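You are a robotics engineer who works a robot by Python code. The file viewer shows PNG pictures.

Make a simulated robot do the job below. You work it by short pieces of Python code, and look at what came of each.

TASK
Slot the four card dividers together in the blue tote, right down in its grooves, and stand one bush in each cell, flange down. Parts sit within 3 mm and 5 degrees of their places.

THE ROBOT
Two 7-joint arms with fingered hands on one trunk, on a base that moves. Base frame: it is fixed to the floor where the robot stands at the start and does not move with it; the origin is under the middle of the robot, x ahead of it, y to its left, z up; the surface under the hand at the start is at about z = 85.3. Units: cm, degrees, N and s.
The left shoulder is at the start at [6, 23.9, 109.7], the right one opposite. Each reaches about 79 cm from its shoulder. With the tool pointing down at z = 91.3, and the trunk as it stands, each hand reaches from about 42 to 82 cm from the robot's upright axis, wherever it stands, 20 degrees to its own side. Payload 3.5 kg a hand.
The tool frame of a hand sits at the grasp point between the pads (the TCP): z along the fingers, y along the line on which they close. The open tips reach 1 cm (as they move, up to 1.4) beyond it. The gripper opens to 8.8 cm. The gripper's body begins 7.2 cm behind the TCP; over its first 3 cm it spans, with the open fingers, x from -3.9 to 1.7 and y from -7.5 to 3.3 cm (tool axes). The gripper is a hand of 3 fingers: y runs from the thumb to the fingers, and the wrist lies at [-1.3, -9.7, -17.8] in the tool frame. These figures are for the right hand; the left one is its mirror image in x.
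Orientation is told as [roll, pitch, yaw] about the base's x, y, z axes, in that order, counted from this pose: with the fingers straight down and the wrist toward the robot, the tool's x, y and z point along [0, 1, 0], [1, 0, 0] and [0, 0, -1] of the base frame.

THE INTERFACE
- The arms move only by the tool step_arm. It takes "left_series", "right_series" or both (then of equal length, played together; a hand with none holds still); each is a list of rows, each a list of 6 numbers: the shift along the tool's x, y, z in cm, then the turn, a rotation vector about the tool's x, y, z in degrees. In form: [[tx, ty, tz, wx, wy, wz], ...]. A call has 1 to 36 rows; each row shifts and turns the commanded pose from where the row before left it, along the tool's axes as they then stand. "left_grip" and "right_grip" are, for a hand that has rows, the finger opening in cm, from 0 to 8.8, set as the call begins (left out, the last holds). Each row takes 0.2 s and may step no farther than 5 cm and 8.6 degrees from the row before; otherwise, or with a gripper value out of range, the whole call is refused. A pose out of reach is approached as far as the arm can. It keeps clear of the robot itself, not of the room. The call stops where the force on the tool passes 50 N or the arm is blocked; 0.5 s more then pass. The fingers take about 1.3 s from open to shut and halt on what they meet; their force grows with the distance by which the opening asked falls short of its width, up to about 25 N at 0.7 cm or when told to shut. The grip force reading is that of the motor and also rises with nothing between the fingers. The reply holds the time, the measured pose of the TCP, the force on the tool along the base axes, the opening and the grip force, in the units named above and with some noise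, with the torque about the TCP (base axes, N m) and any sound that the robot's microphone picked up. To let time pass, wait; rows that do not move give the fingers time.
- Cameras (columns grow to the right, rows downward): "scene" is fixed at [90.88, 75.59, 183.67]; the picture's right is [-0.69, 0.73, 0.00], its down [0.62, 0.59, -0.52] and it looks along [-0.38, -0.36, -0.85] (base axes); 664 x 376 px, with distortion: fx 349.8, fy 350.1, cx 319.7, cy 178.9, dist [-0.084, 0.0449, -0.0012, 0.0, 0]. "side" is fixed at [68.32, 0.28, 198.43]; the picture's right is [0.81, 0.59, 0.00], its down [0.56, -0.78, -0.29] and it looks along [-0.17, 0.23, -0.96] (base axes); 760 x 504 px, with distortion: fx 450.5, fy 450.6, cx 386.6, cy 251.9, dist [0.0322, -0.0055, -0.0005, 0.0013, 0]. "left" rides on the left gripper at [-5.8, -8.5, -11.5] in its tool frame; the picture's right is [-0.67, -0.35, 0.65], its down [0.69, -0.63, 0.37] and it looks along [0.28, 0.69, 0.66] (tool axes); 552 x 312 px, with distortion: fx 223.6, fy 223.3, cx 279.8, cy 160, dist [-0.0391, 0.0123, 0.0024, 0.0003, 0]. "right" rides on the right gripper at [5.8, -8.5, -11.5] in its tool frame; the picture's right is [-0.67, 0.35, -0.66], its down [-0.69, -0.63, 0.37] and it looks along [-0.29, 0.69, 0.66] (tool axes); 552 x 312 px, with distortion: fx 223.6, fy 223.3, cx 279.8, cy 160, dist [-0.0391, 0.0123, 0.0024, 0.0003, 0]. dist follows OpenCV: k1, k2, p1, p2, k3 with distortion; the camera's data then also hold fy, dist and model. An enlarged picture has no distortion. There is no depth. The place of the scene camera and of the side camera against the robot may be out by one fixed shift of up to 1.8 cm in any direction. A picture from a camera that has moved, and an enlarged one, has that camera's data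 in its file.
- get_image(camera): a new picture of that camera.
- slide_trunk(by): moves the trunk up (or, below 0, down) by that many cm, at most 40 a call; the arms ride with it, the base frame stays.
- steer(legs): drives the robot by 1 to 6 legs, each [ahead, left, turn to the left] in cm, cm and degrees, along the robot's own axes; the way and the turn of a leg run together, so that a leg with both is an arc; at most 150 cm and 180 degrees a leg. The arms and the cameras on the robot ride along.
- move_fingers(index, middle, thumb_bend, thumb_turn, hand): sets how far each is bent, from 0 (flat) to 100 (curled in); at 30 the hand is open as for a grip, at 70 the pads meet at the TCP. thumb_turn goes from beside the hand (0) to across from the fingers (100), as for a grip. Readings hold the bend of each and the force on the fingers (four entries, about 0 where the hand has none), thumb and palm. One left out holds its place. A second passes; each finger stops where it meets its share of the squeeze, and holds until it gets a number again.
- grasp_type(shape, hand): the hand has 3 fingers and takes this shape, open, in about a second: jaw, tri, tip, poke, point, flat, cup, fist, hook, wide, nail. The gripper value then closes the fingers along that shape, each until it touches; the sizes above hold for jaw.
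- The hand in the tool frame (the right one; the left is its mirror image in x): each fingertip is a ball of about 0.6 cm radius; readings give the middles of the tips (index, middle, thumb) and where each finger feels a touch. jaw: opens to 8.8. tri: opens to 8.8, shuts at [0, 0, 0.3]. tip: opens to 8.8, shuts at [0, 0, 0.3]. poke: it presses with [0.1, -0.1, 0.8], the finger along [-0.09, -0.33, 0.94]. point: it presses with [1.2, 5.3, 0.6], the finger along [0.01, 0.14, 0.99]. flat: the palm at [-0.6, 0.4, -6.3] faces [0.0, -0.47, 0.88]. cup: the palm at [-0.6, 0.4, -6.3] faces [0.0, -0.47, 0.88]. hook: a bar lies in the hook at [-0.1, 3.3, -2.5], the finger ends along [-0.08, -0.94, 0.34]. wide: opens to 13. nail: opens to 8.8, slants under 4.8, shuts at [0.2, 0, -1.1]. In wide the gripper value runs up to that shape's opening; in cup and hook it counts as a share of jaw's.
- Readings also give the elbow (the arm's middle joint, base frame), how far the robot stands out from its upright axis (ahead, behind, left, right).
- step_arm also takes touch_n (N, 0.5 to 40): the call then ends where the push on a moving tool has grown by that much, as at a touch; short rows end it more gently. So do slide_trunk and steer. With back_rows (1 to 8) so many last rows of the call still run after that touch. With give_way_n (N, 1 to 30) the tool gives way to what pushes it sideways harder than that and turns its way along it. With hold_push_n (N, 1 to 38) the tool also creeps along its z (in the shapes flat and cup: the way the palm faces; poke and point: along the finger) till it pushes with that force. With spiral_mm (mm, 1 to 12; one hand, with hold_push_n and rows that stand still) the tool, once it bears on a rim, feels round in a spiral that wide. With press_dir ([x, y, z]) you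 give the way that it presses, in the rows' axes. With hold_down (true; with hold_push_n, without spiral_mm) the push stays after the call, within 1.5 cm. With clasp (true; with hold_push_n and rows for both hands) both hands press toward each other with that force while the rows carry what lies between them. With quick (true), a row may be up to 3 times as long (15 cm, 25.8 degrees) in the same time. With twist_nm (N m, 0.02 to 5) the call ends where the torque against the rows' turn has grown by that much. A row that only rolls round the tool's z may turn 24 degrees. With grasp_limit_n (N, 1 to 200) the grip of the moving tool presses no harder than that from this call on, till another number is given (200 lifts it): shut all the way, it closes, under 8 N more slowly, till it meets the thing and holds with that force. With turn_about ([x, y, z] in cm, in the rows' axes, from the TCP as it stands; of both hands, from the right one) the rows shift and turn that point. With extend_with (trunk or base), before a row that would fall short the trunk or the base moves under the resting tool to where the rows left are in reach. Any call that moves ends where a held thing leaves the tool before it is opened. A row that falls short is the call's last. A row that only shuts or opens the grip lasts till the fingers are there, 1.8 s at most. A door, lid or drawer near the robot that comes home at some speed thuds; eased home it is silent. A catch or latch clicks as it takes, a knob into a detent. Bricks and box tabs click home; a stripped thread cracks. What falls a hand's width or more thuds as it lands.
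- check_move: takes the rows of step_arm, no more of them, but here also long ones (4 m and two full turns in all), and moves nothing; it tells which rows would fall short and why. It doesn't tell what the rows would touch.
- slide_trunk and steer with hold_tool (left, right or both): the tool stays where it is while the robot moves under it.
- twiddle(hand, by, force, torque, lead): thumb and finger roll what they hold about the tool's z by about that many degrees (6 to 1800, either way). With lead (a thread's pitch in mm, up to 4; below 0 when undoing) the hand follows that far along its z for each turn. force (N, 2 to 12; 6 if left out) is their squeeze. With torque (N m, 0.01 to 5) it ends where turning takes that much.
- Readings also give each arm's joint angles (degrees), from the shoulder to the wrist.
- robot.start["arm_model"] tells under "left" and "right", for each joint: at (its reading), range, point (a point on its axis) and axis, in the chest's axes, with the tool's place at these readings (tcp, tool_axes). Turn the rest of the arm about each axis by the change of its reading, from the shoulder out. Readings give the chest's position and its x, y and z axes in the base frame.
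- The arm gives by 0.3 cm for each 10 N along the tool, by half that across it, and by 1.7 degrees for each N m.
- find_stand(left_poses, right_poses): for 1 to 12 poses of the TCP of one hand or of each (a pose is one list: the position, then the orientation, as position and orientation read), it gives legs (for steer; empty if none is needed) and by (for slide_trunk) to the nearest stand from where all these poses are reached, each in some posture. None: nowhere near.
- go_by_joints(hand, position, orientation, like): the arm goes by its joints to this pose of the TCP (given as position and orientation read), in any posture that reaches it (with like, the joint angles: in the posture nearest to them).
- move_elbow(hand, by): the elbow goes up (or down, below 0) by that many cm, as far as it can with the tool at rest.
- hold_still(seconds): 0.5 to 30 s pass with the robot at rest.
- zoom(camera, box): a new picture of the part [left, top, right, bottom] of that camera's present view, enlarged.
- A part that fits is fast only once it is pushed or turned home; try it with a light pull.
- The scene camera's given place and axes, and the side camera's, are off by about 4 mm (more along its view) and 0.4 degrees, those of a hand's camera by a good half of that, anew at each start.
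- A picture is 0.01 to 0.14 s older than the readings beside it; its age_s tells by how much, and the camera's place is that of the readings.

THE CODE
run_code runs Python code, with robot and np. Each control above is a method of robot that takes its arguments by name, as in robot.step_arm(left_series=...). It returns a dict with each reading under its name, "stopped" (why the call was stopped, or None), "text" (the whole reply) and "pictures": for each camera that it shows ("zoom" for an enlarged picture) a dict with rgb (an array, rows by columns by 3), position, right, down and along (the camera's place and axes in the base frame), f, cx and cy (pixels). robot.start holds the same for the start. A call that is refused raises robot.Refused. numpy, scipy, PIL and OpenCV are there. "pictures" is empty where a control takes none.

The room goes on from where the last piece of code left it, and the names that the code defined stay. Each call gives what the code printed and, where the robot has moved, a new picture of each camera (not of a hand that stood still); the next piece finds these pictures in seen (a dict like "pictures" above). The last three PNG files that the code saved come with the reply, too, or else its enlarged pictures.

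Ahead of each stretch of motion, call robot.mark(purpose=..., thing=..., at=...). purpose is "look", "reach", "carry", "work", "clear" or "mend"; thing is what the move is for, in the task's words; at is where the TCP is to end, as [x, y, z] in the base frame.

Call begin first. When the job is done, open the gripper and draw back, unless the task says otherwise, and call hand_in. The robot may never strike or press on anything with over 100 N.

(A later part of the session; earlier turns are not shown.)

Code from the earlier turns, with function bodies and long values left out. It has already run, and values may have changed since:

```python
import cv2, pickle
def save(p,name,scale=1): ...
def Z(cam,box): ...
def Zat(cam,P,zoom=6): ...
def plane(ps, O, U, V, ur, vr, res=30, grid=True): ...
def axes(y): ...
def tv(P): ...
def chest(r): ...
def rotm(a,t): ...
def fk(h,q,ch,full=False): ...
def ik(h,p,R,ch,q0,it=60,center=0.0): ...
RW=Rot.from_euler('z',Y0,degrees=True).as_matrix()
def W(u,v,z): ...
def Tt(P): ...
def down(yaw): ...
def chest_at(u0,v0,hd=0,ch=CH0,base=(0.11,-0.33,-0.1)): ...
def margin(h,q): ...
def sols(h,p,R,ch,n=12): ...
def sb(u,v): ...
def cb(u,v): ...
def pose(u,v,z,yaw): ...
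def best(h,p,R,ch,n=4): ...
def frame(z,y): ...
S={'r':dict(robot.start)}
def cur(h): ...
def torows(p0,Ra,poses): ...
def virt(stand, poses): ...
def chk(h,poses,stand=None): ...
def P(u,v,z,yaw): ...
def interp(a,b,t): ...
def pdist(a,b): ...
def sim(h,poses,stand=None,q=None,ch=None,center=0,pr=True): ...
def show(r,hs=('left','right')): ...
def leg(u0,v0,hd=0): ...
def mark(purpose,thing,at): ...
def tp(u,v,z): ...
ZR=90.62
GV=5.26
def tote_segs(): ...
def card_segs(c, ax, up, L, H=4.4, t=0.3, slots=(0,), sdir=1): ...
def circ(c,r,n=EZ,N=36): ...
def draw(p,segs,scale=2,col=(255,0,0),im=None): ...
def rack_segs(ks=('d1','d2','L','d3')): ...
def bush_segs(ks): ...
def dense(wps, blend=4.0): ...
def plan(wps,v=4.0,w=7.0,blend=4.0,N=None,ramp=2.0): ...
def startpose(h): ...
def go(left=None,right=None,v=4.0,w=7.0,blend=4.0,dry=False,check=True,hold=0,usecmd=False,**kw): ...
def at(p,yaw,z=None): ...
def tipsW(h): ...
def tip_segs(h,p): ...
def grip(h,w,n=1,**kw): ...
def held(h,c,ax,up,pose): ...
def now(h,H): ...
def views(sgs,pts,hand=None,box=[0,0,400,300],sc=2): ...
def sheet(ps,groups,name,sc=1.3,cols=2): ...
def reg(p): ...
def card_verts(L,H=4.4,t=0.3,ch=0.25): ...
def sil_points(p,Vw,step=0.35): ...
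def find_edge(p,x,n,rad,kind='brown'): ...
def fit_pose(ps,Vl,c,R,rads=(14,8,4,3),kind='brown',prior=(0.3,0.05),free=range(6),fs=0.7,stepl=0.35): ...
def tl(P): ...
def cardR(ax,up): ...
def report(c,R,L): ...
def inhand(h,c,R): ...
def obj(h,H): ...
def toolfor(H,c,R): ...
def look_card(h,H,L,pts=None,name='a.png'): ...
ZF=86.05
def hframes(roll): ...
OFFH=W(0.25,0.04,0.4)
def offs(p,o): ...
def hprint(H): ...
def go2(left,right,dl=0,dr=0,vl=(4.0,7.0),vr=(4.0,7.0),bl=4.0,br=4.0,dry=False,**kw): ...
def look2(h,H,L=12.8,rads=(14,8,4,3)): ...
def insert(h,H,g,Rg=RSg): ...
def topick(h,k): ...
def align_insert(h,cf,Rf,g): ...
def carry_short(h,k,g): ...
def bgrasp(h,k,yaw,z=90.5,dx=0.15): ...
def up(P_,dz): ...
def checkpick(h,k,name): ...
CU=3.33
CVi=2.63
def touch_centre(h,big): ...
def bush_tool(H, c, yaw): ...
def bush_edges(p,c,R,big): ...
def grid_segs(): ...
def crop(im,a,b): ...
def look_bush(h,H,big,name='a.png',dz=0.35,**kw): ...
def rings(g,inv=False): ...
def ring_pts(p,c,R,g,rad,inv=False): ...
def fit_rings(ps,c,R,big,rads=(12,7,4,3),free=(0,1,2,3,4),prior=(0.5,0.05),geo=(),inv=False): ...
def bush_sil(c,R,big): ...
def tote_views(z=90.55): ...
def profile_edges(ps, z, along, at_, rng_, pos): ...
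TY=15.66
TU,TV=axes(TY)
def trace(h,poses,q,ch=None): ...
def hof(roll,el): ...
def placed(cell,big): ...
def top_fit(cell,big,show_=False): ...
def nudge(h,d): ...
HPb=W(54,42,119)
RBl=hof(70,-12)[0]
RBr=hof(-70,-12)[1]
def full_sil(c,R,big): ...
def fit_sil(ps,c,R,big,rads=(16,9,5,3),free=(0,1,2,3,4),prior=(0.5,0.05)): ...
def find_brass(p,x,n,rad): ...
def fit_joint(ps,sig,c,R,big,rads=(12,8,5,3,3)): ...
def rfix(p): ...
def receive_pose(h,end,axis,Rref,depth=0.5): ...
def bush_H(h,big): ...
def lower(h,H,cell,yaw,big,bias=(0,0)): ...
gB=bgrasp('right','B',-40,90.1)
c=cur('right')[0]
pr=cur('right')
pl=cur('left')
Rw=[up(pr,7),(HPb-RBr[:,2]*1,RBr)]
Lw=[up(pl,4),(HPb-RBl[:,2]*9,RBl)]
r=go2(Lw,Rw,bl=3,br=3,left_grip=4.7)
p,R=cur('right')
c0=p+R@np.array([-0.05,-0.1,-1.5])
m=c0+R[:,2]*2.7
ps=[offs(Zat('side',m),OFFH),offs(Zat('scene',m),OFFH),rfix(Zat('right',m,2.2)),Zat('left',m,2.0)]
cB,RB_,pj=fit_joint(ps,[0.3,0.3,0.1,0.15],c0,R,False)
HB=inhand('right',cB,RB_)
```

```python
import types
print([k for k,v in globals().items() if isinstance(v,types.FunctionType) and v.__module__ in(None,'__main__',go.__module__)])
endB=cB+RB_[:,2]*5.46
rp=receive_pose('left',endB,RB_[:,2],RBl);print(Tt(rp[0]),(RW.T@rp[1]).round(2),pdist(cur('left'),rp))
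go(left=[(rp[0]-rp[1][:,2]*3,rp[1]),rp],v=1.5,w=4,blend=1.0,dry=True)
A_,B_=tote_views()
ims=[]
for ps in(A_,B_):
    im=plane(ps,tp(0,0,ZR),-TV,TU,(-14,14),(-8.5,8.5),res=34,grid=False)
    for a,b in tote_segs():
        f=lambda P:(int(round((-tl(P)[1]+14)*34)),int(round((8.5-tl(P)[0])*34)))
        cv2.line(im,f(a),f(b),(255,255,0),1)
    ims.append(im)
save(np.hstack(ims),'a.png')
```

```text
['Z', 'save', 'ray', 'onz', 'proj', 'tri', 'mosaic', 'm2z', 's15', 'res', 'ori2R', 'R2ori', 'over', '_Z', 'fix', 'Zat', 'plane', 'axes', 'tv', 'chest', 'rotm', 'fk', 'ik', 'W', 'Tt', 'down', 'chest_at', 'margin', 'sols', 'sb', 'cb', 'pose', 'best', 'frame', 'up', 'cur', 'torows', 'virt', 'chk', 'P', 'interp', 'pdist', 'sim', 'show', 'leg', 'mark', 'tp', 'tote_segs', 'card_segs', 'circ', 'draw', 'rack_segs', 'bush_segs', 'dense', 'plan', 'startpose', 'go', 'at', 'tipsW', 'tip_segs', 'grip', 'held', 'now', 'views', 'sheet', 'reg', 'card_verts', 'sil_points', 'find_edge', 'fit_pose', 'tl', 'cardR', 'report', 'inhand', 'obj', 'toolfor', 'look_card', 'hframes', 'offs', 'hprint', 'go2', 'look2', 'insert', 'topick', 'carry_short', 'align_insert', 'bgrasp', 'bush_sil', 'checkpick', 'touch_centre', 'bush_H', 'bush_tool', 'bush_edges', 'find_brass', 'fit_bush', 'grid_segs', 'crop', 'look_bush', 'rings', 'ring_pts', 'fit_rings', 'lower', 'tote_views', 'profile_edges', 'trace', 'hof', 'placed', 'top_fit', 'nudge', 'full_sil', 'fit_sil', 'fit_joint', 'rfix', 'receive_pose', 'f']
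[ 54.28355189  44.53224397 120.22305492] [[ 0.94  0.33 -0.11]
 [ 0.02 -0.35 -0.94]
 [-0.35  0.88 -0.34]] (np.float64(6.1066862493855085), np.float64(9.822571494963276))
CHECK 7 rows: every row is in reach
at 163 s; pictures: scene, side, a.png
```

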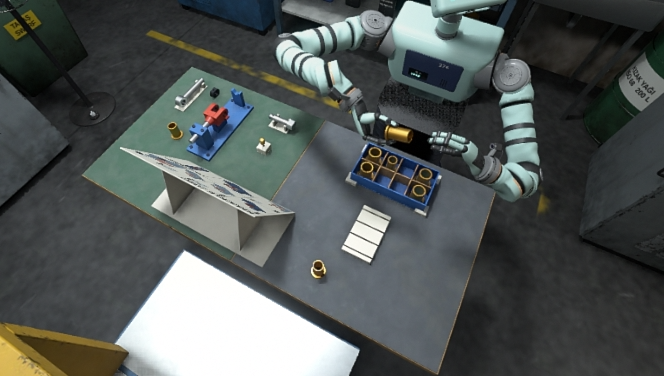

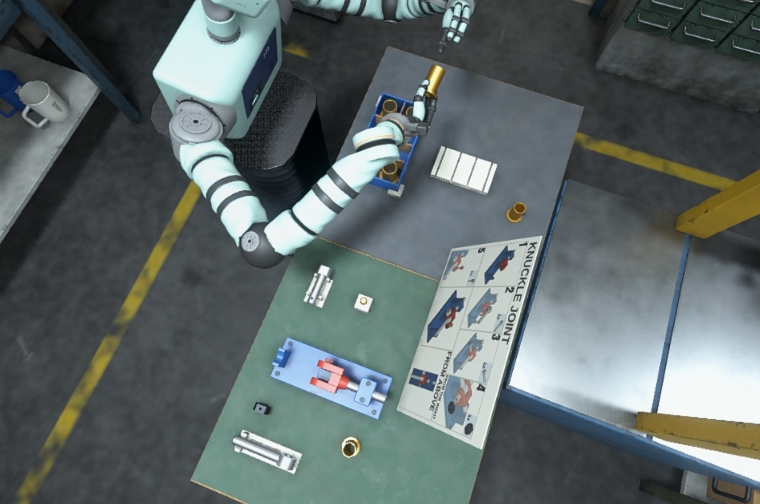

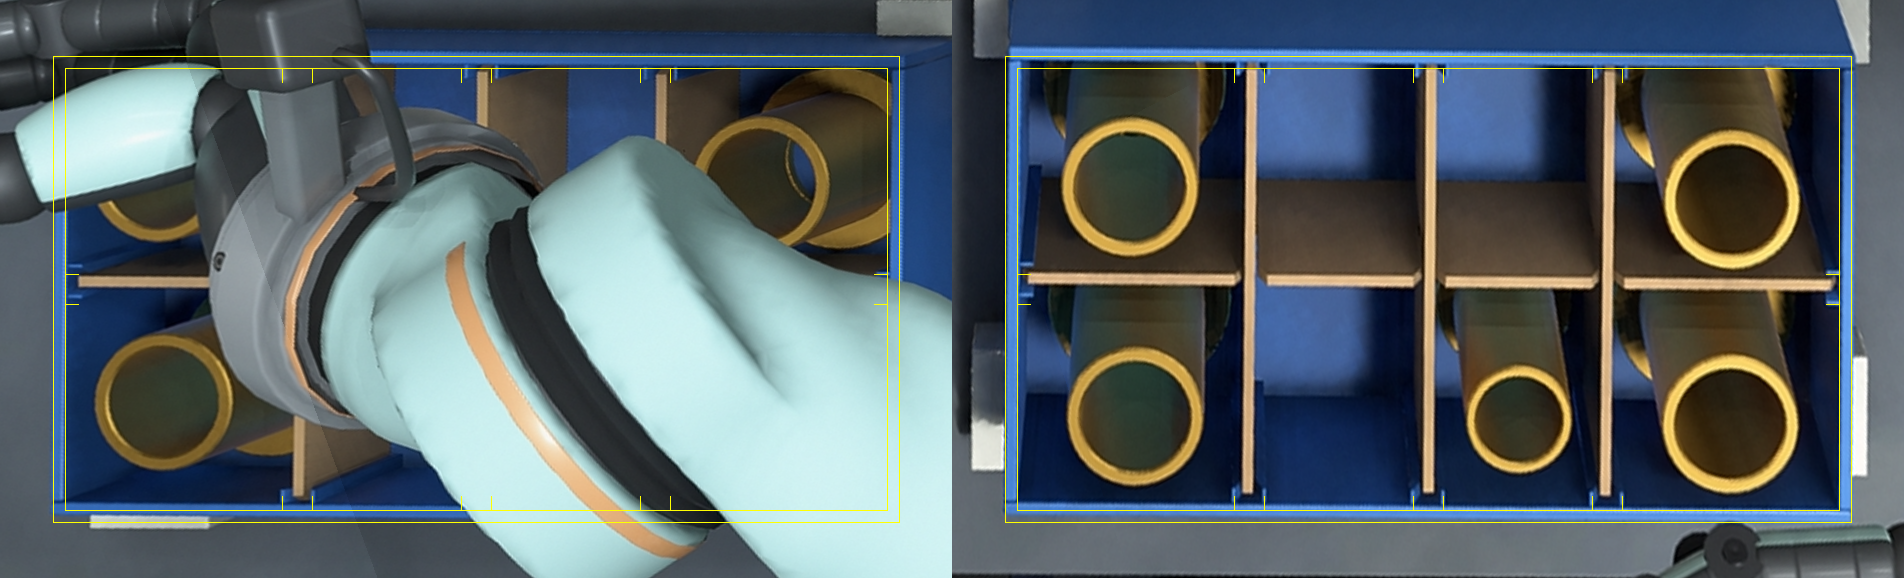

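```python
mark('reach','bush (tube end, from the other hand)',rp[0])
r=go(left=[(rp[0]-rp[1][:,2]*3,rp[1]),rp],v=1.5,w=4,blend=1.0,left_grip=4.7)
print(inhand('left',endB,RB_)[0].round(2), r['left_fingertips'])
m=endB
ps=[offs(Zat('side',m),OFFH),offs(Zat('scene',m),OFFH),Zat('left',m,2.2)]
save(np.hstack([crop(draw(p_,tip_segs('left',p_),2.2,(0,255,0),draw(p_,full_sil(cB,RB_,False),2.2)),330,330) for p_ in ps]),'a.png')
```

```text
t 165.5 stopped None
  left uvz [ 54.21  44.5  120.26] ori [-46.1 -61.1 -46.9] F [0.4 0.2 0.4] w 4.68 0.0 q [68, 38, -12, 91, 141, -56, -10] elb [ 35.  77. 100.]
  >> left joints allow a turn about the tool's z of: [60.0, -150.0]
[ 0.23 -0.02 -0.53] [[-0.49, 2.88, 0.34], [0.91, 2.88, 0.29], [0.01, -2.92, 0.34]]
at 166 s; pictures: scene, left, side, a.png
```

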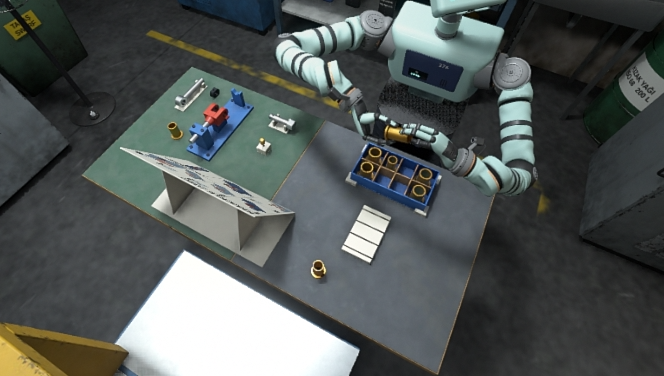

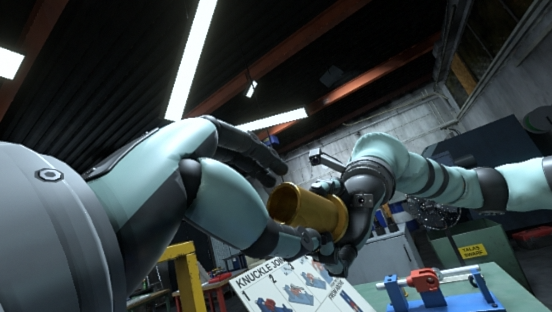

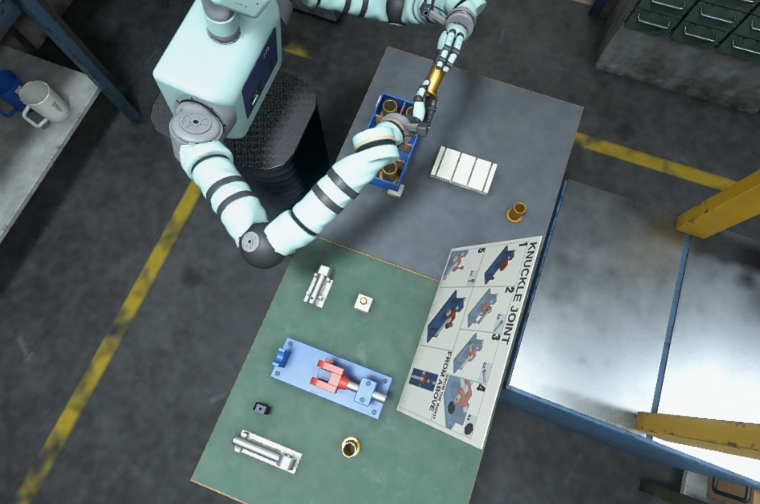

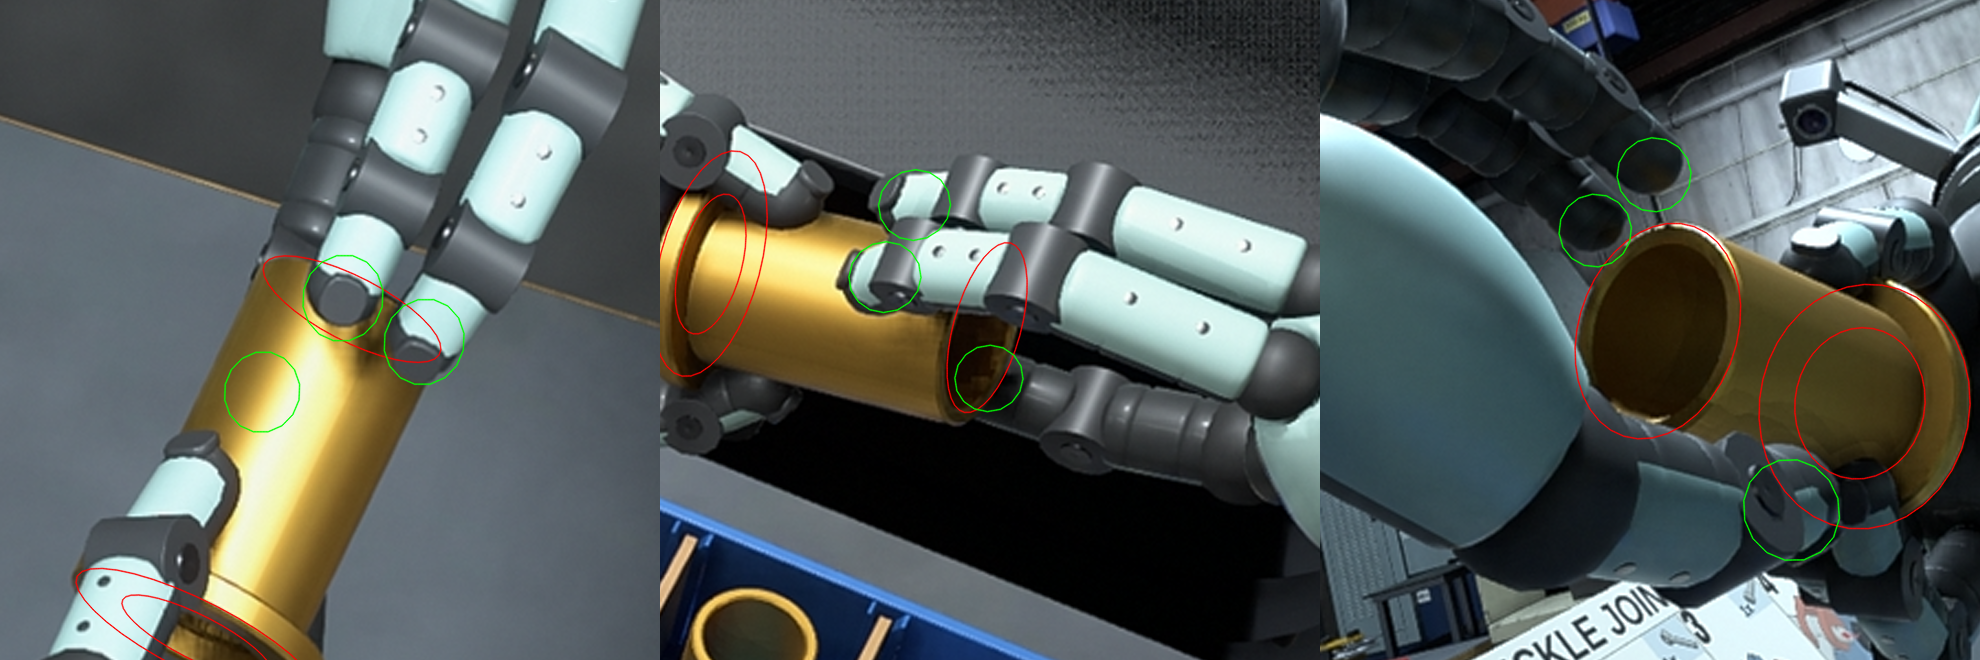

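```python
r=grip('left',0)
print(r['left_touch'],r['right_contact_force'],r['right_finger forces'])
```

```text
t 167.0 stopped None
  left uvz [ 54.19  44.5  120.25] ori [-46.1 -61.1 -46.9] F [-1.4  1.3 -0.3] w 2.2 22.3 q [68, 38, -12, 91, 141, -56, -10] elb [ 35.  77. 100.]
  >> left joints allow a turn about the tool's z of: [60.0, -150.0]
   tips [[-0.49, 1.52, 0.25], [0.94, 1.74, 0.29], [-0.06, -1.86, 0.17]] ff [10.6, 8.2, 0.0, 0.1, 18.8, 0.0]
[[-0.28, 1.28, 0.27], [0.87, 1.43, 0.3], [0.0, -1.55, 0.2]] [0.5, 0.4, -0.5] [17.7, 7.7, 0.1, 0.0, 23.1, 0.0]
at 167 s; pictures: scene, left, side
```

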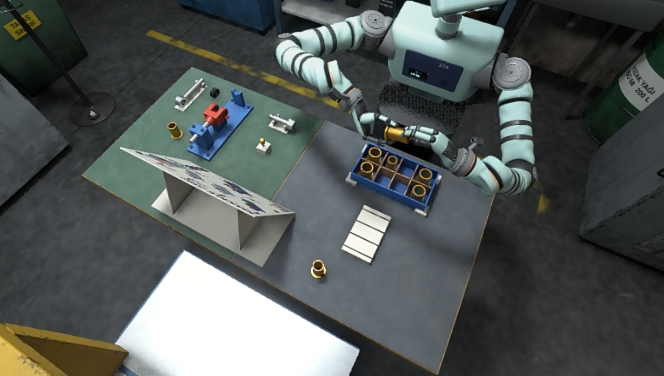

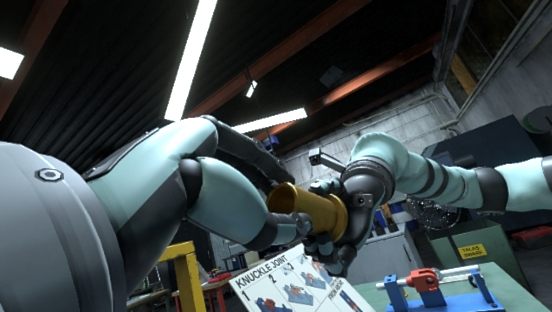

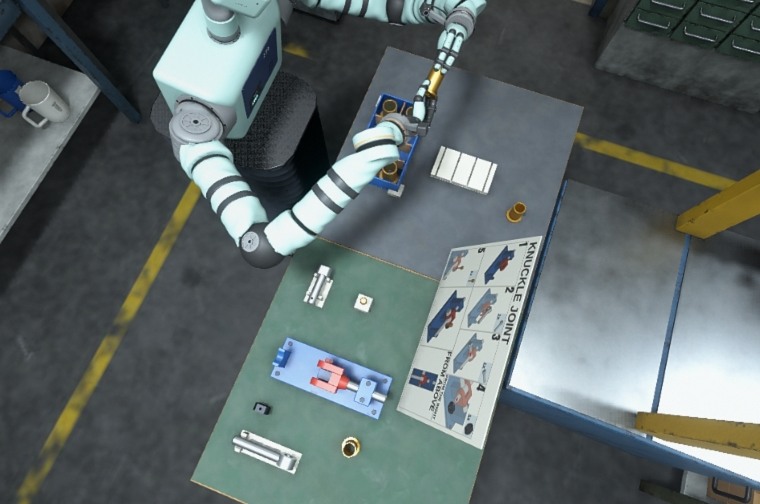

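```python
HBl=inhand('left',cB,RB_);hprint(HBl)
HBl=(np.array([0.15,-0.05,4.9]),np.diag([1,-1,-1.]))
cellB=(-CU+0.17,CVi)
pl=cur('left');pr=cur('right');ax=RB_[:,2]
for yaw in(-20,-25,-32):
    hov=bush_tool(HBl,tp(*cellB,ZR+0.7),yaw);fin=bush_tool(HBl,tp(*cellB,ZF-0.4),yaw)
    Lw=[(pl[0]+ax*2.5,pl[1]),up(hov,6),hov]
    print(yaw,trace('left',Lw+[fin],S['r']['left_joint angles']))
    go(left=Lw+[fin],blend=[1.5,3,1],dry=True)
parkR=at(W(56.4,-17.4,105),TY-40)
Rw=[(pr[0]-ax*6,pr[1]),parkR]
print(trace('right',Rw,S['r']['right_joint angles']))
go(right=Rw,blend=2.0,dry=True)
print(S['r']['robot x, y, heading'],Tt(np.r_[S['r']['robot x, y, heading'][:2],0]),S['r']['trunk travel left (down, up)'],S['r']['stands out'])
```

```text
in hand [ 0.26 -0.    4.93] [ 0.   0.2 39.7]
-20 ([array([ 67.874635  ,  39.61055633, -10.3013944 ,  88.18609623, 144.88447213, -59.63148516,  -9.54973469]), array([109.16466085,  61.38052325, -69.15187968, 133.96278359, 103.48002502, -96.25492391, 110.06530895]), array([101.24254688,  58.61620573, -73.41203465, 136.72736176,  90.96546657, -95.23865659, 113.76779024]), array([ 93.2538262 ,  55.50635794, -77.73440866, 136.86138399,  78.84200022, -94.70397566, 115.78980837])], 100, np.float64(0.0), 7, 12)
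CHECK 18 rows: every row is in reach
-25 ([array([ 67.874635  ,  39.61055633, -10.3013944 ,  88.18609623, 144.88447213, -59.63148516,  -9.54973469]), array([106.83550883,  62.4698578 , -67.09814867, 133.87632954, 102.66835263, -93.15986148, 102.67072722]), array([ 98.77254046,  59.83974877, -71.1873674 , 136.65351057,  89.93703931, -91.86763214, 105.99794661]), array([ 90.67469181,  56.82217567, -75.32929722, 136.80218996,  77.64542518, -91.04579813, 107.66234506])], 100, np.float64(0.0), 7, 11)
CHECK 18 rows: every row is in reach
-32 ([array([ 67.874635  ,  39.61055633, -10.3013944 ,  88.18609623, 144.88447213, -59.63148516,  -9.54973469]), array([103.66972375,  63.75448357, -64.32044557, 133.39969441, 102.37296156, -88.92607999,  92.11762166]), array([ 95.44918034,  61.30329049, -68.14515367, 136.18015913,  89.44859666, -87.15765324,  94.90407263]), array([ 87.2457953 ,  58.39719176, -72.01018954, 136.34588333,  77.04448785, -85.88760003,  96.0957449 ])], 100, np.float64(0.0), 7, 10)
CHECK 17 rows: every row is in reach
([array([ 83.36301994,  67.81861819, -44.62871589, 103.04613156, -70.82160494,  55.37430828, -64.15709851]), array([  93.85714538,   96.80497442,  -74.30039558,   76.17867046, -125.71700725,   83.24818341, -159.16986434])], 112, np.float64(0.0), 13, 9)
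CHECK 19 rows: every row is in reach
[-10.83, 39.02, 15.8] [-0.07915352 40.49497543  0.        ] [-17.7, 27.8] [59.8, 23.0, 43.1, 48.2]
at 167 s; pictures: scene, side
```

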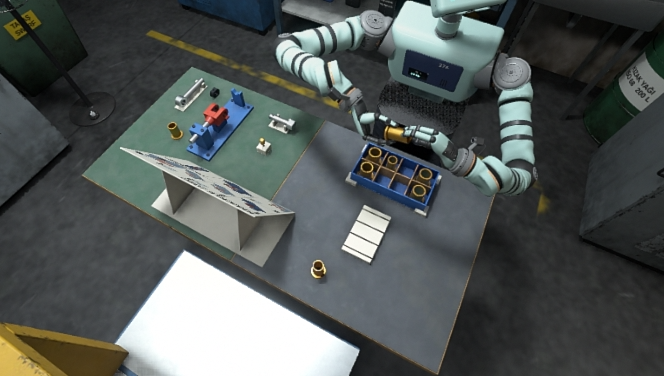

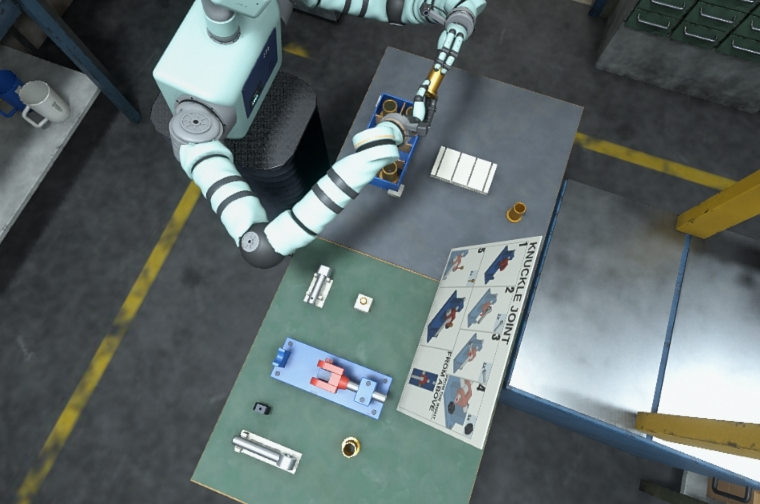

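```python
qL=np.array([90.7,56.8,-75.3,136.8,77.6,-91.0,107.7]);qR=np.array([112, 49, -104, 89, -136, 90, -97.])
Hn_=(np.array([0.,0,4.8]),np.diag([1,-1,-1.]))
def ev(stand,yC,yCp,yH,yHp):
    ch=chest_at(*stand,ch=chest(S['r']),base=S['r']['robot x, y, heading'])
    out=[]
    for h,k,y1,cell,y2,q in(('left','C',yC,(CU,CVi),yCp,qL),('right','H',yH,(CU,-CVi),yHp,qR)):
        g=bgrasp(h,k,y1,90.38);f_=bush_tool(Hn_,tp(*cell,ZF-0.3),y2)
        q1,e1,P1=ik(h,*g,ch,q,it=80,center=4);q2,e2,P2=ik(h,*f_,ch,q1,it=80,center=4)
        out.append(f"{h}: pick e{e1:.1f} m{margin(h,q1):.0f} {q1.round(0)} | put e{e2:.1f} m{margin(h,q2):.0f} {q2.round(0)}")
    print(stand,(yC,yCp,yH,yHp));print('   '+'\n   '.join(out))
for st in[(7,26,0),(7.5,22,0),(7.5,28,-8),(7.5,24,-8),(7.5,20,5),(7.5,30,0)]:
    ev(st,-15,-30,-50,-5)
```

```text
(7, 26, 0) (-15, -30, -50, -5)
   left: pick e0.0 m32 [ 94.  26. -62.  34.  88. -64.  32.] | put e0.0 m2 [ 47.  85. -34. 142.  83. -73.  65.]
   right: pick e0.0 m38 [  96.   92. -102.   82. -126.   62. -124.] | put e0.0 m31 [ 129.    8.  -98.   95. -131.   92.  -85.]
(7.5, 22, 0) (-15, -30, -50, -5)
   left: pick e0.0 m40 [ 92.  33. -63.  42.  89. -65.  32.] | put e0.0 m2 [ 58. 102. -53. 142.  81. -51.  56.]
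   right: pick e0.0 m32 [  98.   93. -102.   90. -132.   68. -118.] | put e0.0 m24 [ 130.    1.  -97.   85. -128.   92.  -88.]
(7.5, 28, -8) (-15, -30, -50, -5)
   left: pick e0.0 m55 [ 89.  43. -66.  57.  86. -67.  48.] | put e2.2 m2 [  21.   67.   -0.  142.   96. -100.   64.]
   right: pick e0.0 m43 [  99.   79. -103.   71. -121.   60. -129.] | put e0.0 m26 [ 131.    3.  -97.   93. -129.   88.  -87.]
(7.5, 24, -8) (-15, -30, -50, -5)
   left: pick e0.0 m58 [ 87.  48. -66.  60.  88. -66.  45.] | put e1.1 m2 [ -2. 145. -12. 142.  12. -10. 122.]
   right: pick e0.0 m38 [ 101.   79. -104.   79. -126.   65. -122.] | put e0.0 m19 [ 132.   -4.  -95.   82. -126.   88.  -91.]
(7.5, 20, 5) (-15, -30, -50, -5)
   left: pick e0.0 m19 [ 96.  20. -59.  21.  92. -63.  17.] | put e0.0 m7 [ 62.  95. -54. 137.  85. -54.  49.]
   right: pick e0.0 m29 [  95.  101. -101.   97. -135.   70. -115.] | put e0.0 m25 [ 128.    2.  -97.   85. -129.   95.  -88.]
(7.5, 30, 0) (-15, -30, -50, -5)
   left: pick e0.0 m29 [ 96.  20. -63.  31.  86. -64.  35.] | put e0.1 m2 [  34.   25.   -3.  142.  105. -154.   81.]
   right: pick e0.0 m41 [  93.   93. -101.   75. -119.   57. -131.] | put e0.0 m30 [ 128.   15.  -98.  105. -134.   93.  -82.]
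at 167 s; pictures: none, as the robot has not moved
```

```python
def ev2(stand,yC,yCp,yH,yHp):
    ch=chest_at(*stand,ch=chest(S['r']),base=S['r']['robot x, y, heading']);o=[]
    for h,k,y1,cell,y2,q in(('left','C',yC,(CU,CVi),yCp,qL),('right','H',yH,(CU,-CVi),yHp,qR)):
        g=bgrasp(h,k,y1,90.38);f_=bush_tool(Hn_,tp(*cell,ZF-0.3),y2)
        q1,e1,P1=ik(h,*g,ch,q,it=40,center=4);q2,e2,P2=ik(h,*f_,ch,q,it=40,center=4)
        o+=[margin(h,q1)-e1*10,margin(h,q2)-e2*10]
    return o
res_=[]
for u0 in(2,4,6,7.5):
  for v0 in(14,18,22,26,30,34):
    for hd in(-10,-5,0,5,10):
        o=ev2((u0,v0,hd),-15,-30,-50,-5);res_.append((min(o),(u0,v0,hd),np.round(o)))
res_.sort(key=lambda a:-a[0])
for a in res_[:14]:print(a)
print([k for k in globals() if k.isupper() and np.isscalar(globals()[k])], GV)
```

```text
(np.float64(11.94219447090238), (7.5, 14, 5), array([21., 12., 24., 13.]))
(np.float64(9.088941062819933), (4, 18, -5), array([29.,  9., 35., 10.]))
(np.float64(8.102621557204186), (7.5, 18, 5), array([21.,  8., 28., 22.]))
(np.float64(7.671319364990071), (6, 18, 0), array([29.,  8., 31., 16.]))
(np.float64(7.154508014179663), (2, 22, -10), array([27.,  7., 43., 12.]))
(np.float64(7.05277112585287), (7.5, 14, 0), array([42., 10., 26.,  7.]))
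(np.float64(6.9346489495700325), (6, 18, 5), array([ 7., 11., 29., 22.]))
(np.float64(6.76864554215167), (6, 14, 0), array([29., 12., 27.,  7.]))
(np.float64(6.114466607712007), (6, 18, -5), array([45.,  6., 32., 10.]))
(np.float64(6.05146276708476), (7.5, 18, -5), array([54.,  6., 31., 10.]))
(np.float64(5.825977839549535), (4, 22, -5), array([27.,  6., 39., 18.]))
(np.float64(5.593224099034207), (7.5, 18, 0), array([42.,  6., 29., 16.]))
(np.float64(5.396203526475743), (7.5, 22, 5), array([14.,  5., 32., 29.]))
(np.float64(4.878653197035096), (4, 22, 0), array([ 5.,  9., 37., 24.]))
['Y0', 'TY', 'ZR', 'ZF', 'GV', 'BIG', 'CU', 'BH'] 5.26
at 167 s; pictures: none, as the robot has not moved
```

```python
res_=[]
for u0 in(3,5,7):
  for v0 in(10,14,18,22):
    for hd in(-5,0,5):
        o=ev2((u0,v0,hd),-5,-32,-45,22);res_.append((round(min(o)),(u0,v0,hd),np.round(o)))
res_.sort(key=lambda a:-a[0])
for a in res_[:10]:print(a)
ev((6,15,0),-5,-32,-45,22)
ev((5,17,0),-5,-32,-45,22)
```

```text
(15, (7, 10, 5), array([18., 18., 23., 15.]))
(14, (5, 14, 0), array([22., 14., 29., 17.]))
(14, (7, 14, 5), array([22., 14., 26., 23.]))
(11, (3, 18, -5), array([21., 11., 37., 19.]))
(11, (5, 14, -5), array([41., 12., 31., 11.]))
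(11, (7, 14, 0), array([42., 11., 27., 17.]))
(10, (3, 14, -5), array([21., 16., 34., 10.]))
(10, (5, 18, 0), array([21., 10., 33., 25.]))
(10, (7, 18, 5), array([19., 10., 30., 31.]))
(9, (7, 14, -5), array([53.,  9., 29., 11.]))
(6, 15, 0) (-5, -32, -45, 22)
   left: pick e0.0 m34 [ 91.  36. -63.  36.  89. -64.  34.] | put e0.0 m12 [ 56. 112. -57. 132.  97. -36.  23.]
   right: pick e0.0 m28 [ 101.   88. -104.   96. -136.   72. -113.] | put e0.0 m19 [ 127.   -4.  -95.   72. -125.   72. -110.]
(5, 17, 0) (-5, -32, -45, 22)
   left: pick e0.0 m22 [ 94.  28. -61.  24.  89. -63.  29.] | put e0.0 m12 [ 57. 107. -55. 132.  93. -41.  31.]
   right: pick e0.0 m31 [ 100.   87. -103.   91. -133.   69. -117.] | put e0.0 m23 [ 126.    0.  -96.   77. -126.   72. -108.]
at 167 s; pictures: none, as the robot has not moved
```

```python
yB=-28
hov=bush_tool(HBl,tp(*cellB,ZR+0.7),yB)
parkR=at(W(57.4,-7.4,103),TY-45)
pl=cur('left');pr=cur('right')
Lw=[(pl[0]+ax*2.5,pl[1]),up(hov,7),hov];Rw=[(pr[0]-ax*6,pr[1]),parkR]
print(trace('right',Rw,S['r']['right_joint angles']))
go2(Lw,Rw,dl=1,vl=(3.0,6.0),vr=(3.5,6.5),bl=[1.2,3],br=1.5,dry=True)
mark('clear','bush (handed over)',Rw[0][0])
r=grip('right',5.7)
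print(r['left_finger forces'],r.get('left_touch'))
```

```text
([array([ 83.36301994,  67.81861819, -44.62871589, 103.04613156, -70.82160494,  55.37430828, -64.15709851]), array([ 100.65350881,   92.30817166,  -81.24487025,   91.43556107, -136.3258019 ,   92.99469532, -138.4123389 ])], 112, np.float64(0.0), 28, 8)
CHECK 20 rows: every row is in reach
t 168.4 stopped None
  right uvz [ 54.2   41.02 118.77] ori [121.7  67.1  29.6] F [-0.2 -0.3 -0.4] w 5.58 0.1 q [91, 61, -49, 100, -76, 53, -56] elb [ 34.  -0. 114.]
  >> right joints allow a turn about the tool's z of: [250.0, -290.0]
   tips [[0.51, 3.49, 0.38], [-0.92, 3.45, 0.24], [0.05, -3.42, 0.19]] ff [0.0, 0.0, 0.0, 0.1, 0.0, 0.1]
[9.2, 7.9, 0.0, 0.0, 17.3, 0.0] [[-0.34, 1.09, 0.32], [0.89, 1.52, 0.19], [0.06, -1.5, 0.17]]
at 168 s; pictures: scene, right, side
```

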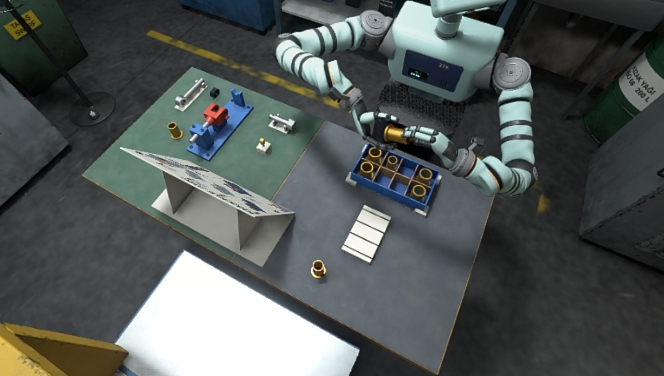

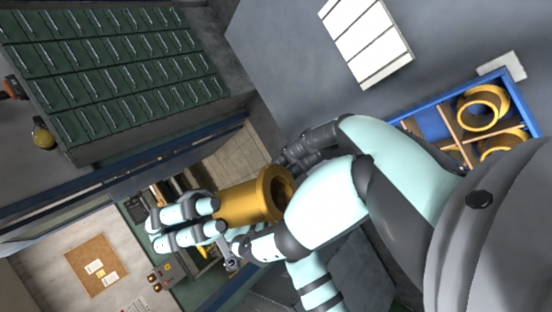

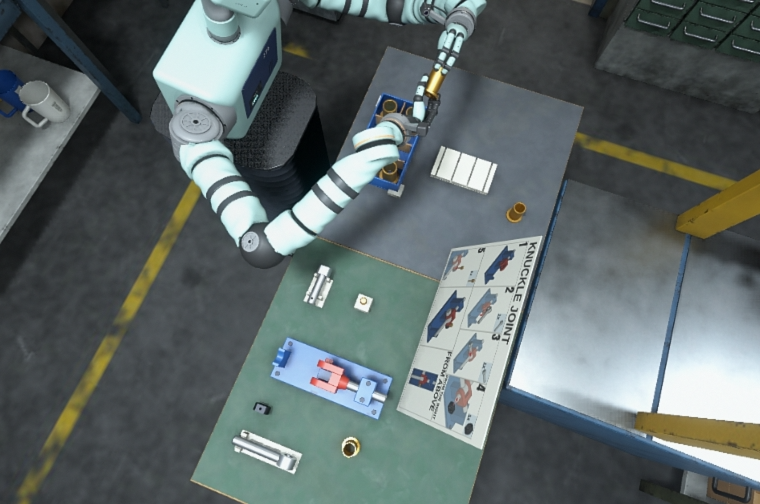

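```python
m=cB+RB_[:,2]*2.7
ps=[offs(Zat('side',m),OFFH),offs(Zat('scene',m),OFFH),rfix(Zat('right',m,2.2)),Zat('left',m,2.0)]
cB2,RB2,pj=fit_joint(ps,[0.3,0.3,0.1,0.15],cB,RB_,False)
Hm=inhand('left',cB2,RB2);print(Hm[0].round(2),Hm[1][:,2].round(3),np.degrees(np.arccos(RB2[:,2]@RB_[:,2])))
save(np.hstack([crop(draw(p_,full_sil(cB2,RB2,False),1.6),245,245) for p_ in pj]),'a.png')
```

```text
pts [40, 69, 48, 57] median 0.44 offsets [[0.03, 0.2], [0.01, -0.18], [-0.01, -0.0], [-0.05, -0.0]]
[0.52 0.07 4.99] [ 0.018  0.02  -1.   ] 1.6472819272538972
at 168 s; pictures: a.png
```

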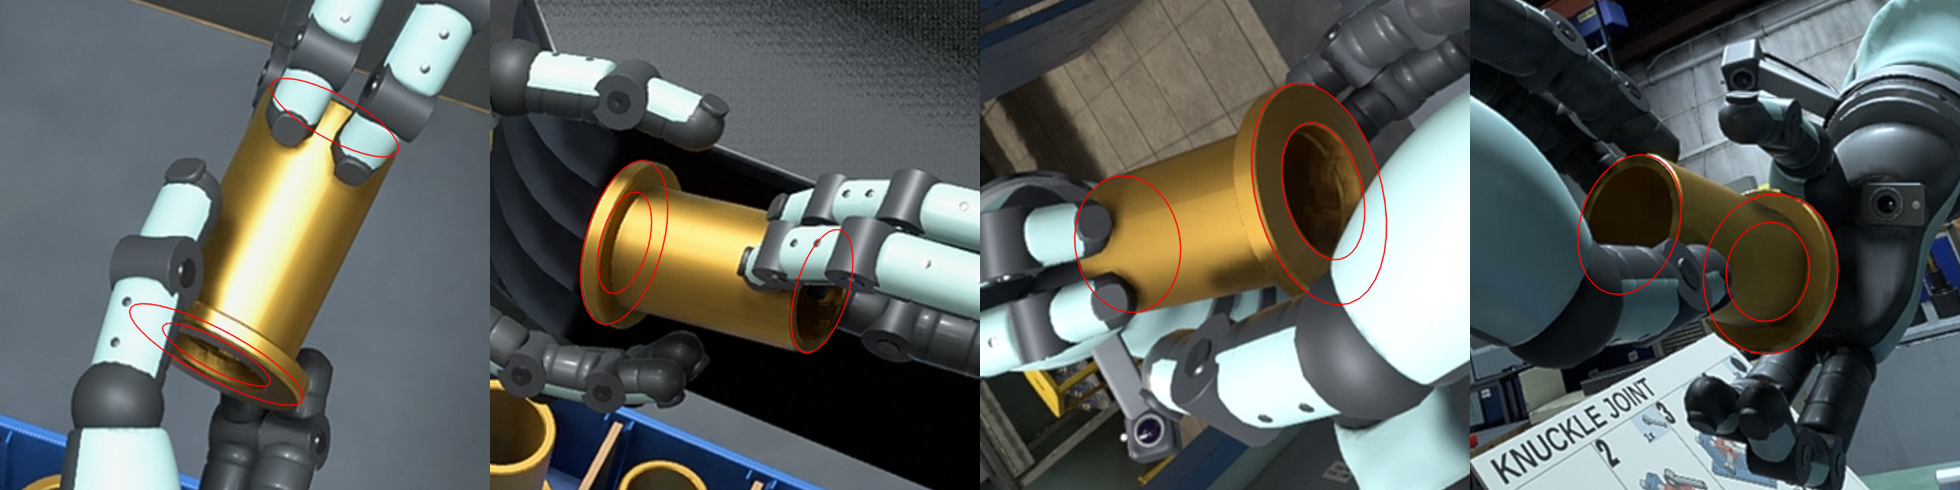

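```python
HBl=(np.array([0.3,0.0,4.95]),np.diag([1,-1,-1.]))
hov=bush_tool(HBl,tp(*cellB,ZR+0.8),yB)
pl=cur('left');pr=cur('right')
Lw=[(pl[0]+ax*2.5,pl[1]),up(hov,7),hov];Rw=[(pr[0]-ax*6,pr[1]),parkR]
mark('carry','bush',hov[0])
r=go2(Lw,Rw,dl=1,vl=(3.0,6.0),vr=(3.5,6.5),bl=[1.2,3],br=1.5)
print(r['left_finger forces'],r.get('left_touch'))
HB2=look_bush('left',HBl,False,dz=0)
```

```text
t 173.6 stopped None
  left uvz [41.59 45.98 96.36] ori [ -0.1  -0.1 -27.7] F [ 0.3 -0.9 -1.9] w 1.91 24.8 q [99, 60, -71, 136, 90, -89, 102] elb [ 34.  81. 116.]
  right uvz [ 57.29  -7.47 102.64] ori [  0.3   0.2 -45. ] F [-0.2 -0.6  0.3] w 5.55 0.1 q [98, 93, -78, 92, -137, 93, -139] elb [ 21.  -9. 119.]
  >> left joints allow a turn about the tool's z of: [120.0, -110.0]
  >> right joints allow a turn about the tool's z of: [100.0, -30.0]
[14.3, 13.0, 0.0, 0.1, 23.0, 0.1] [[-0.1, 1.14, 0.2], [0.9, 1.55, 0.27], [0.31, -1.47, 0.18]]
  pts [[41, 21, 26, 26], [22, 11, 24, 23]] median px 0.57 
  foot [-2.92  2.86 91.61] top [-2.6   3.24 97.06] tilt 5.2
in hand [ 0.62 -0.04  4.75] [ 1.2 -5.  -0. ]
at 174 s; pictures: scene, right, left, side, a.png
```

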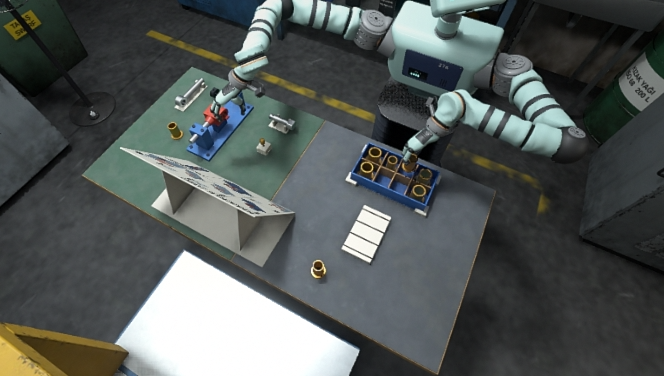

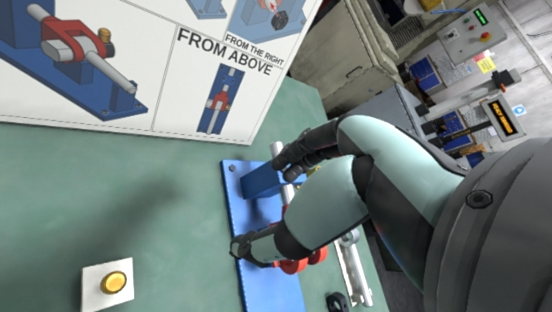

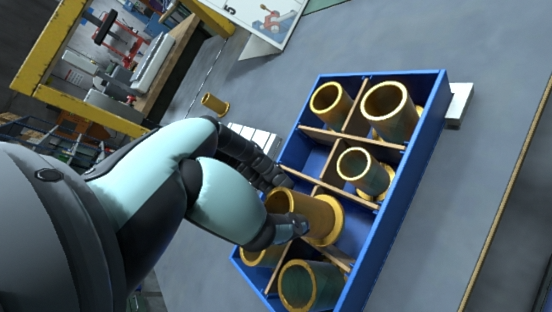

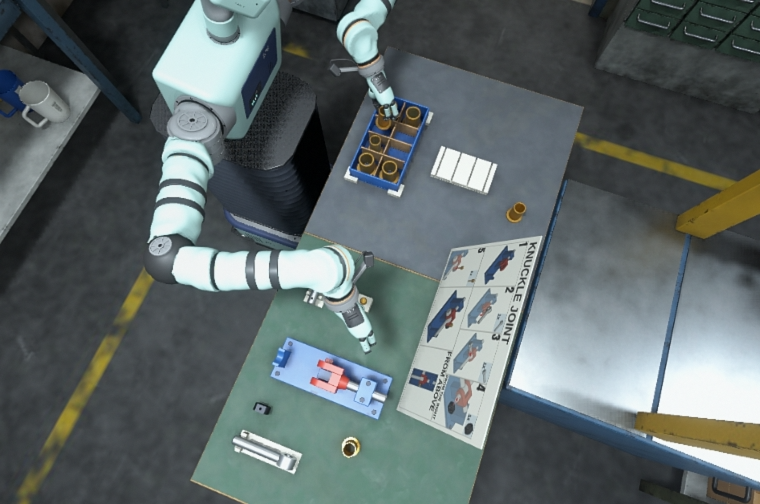

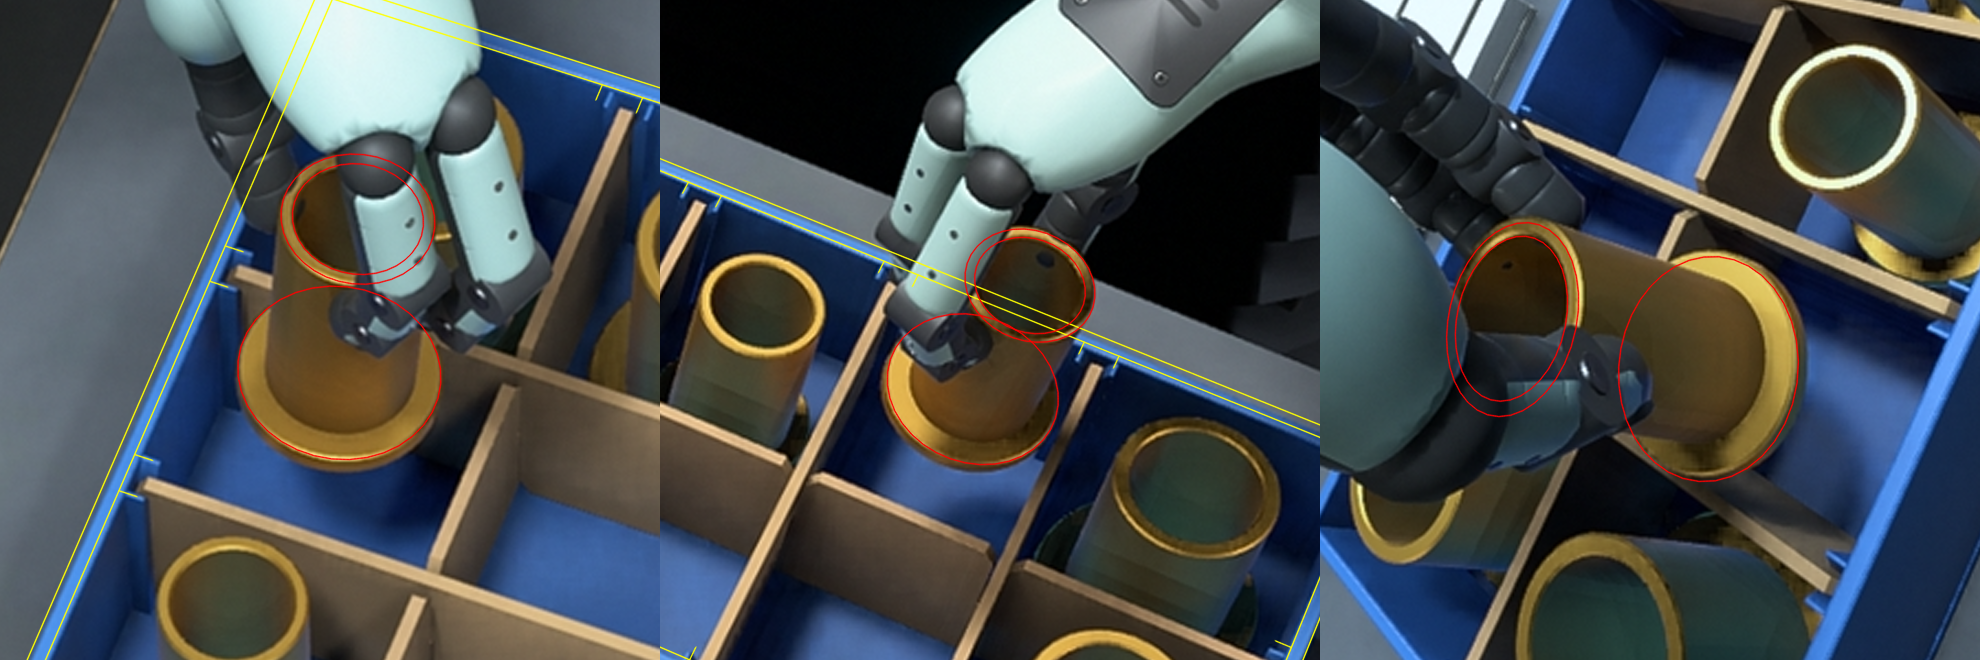

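```python
cellB=(-CU+0.16,CVi+0.02)
d=lower('left',HB2,cellB,yB,False)
print(S['r']['left_finger forces'],S['r']['left_touch'])
```

```text
t 177.2 stopped stopped in row 15 (left hand): the force on the tool changed by as much as was asked; the commanded pose now lies on the row's line, as far along as the tool got
  left uvz [41.12 45.33 90.75] ori [  5.1  -1.2 -27.6] F [-0.2 -0.6  0.1] w 1.81 24.6 q [95, 53, -79, 138, 78, -96, 110] elb [ 36.  78. 112.]
  >> left joints allow a turn about the tool's z of: [150.0, -40.0]
  foot by hand [-3.12  2.55 86.07] off [ 0.05 -0.1 ] [[-0.27, 0.99, 0.33], [0.83, 1.57, 0.37], [0.23, -1.39, 0.19]]
  pts [[3, 2, 17, 13], [0, 0, 31, 24]] median px 0.47 
  top ring off [-0.02 -0.13]
[11.8, 14.7, 0.1, 0.0, 23.1, 0.0] [[-0.27, 0.99, 0.33], [0.83, 1.57, 0.37], [0.23, -1.39, 0.19]]
at 177 s; pictures: scene, left, side, a.png
```

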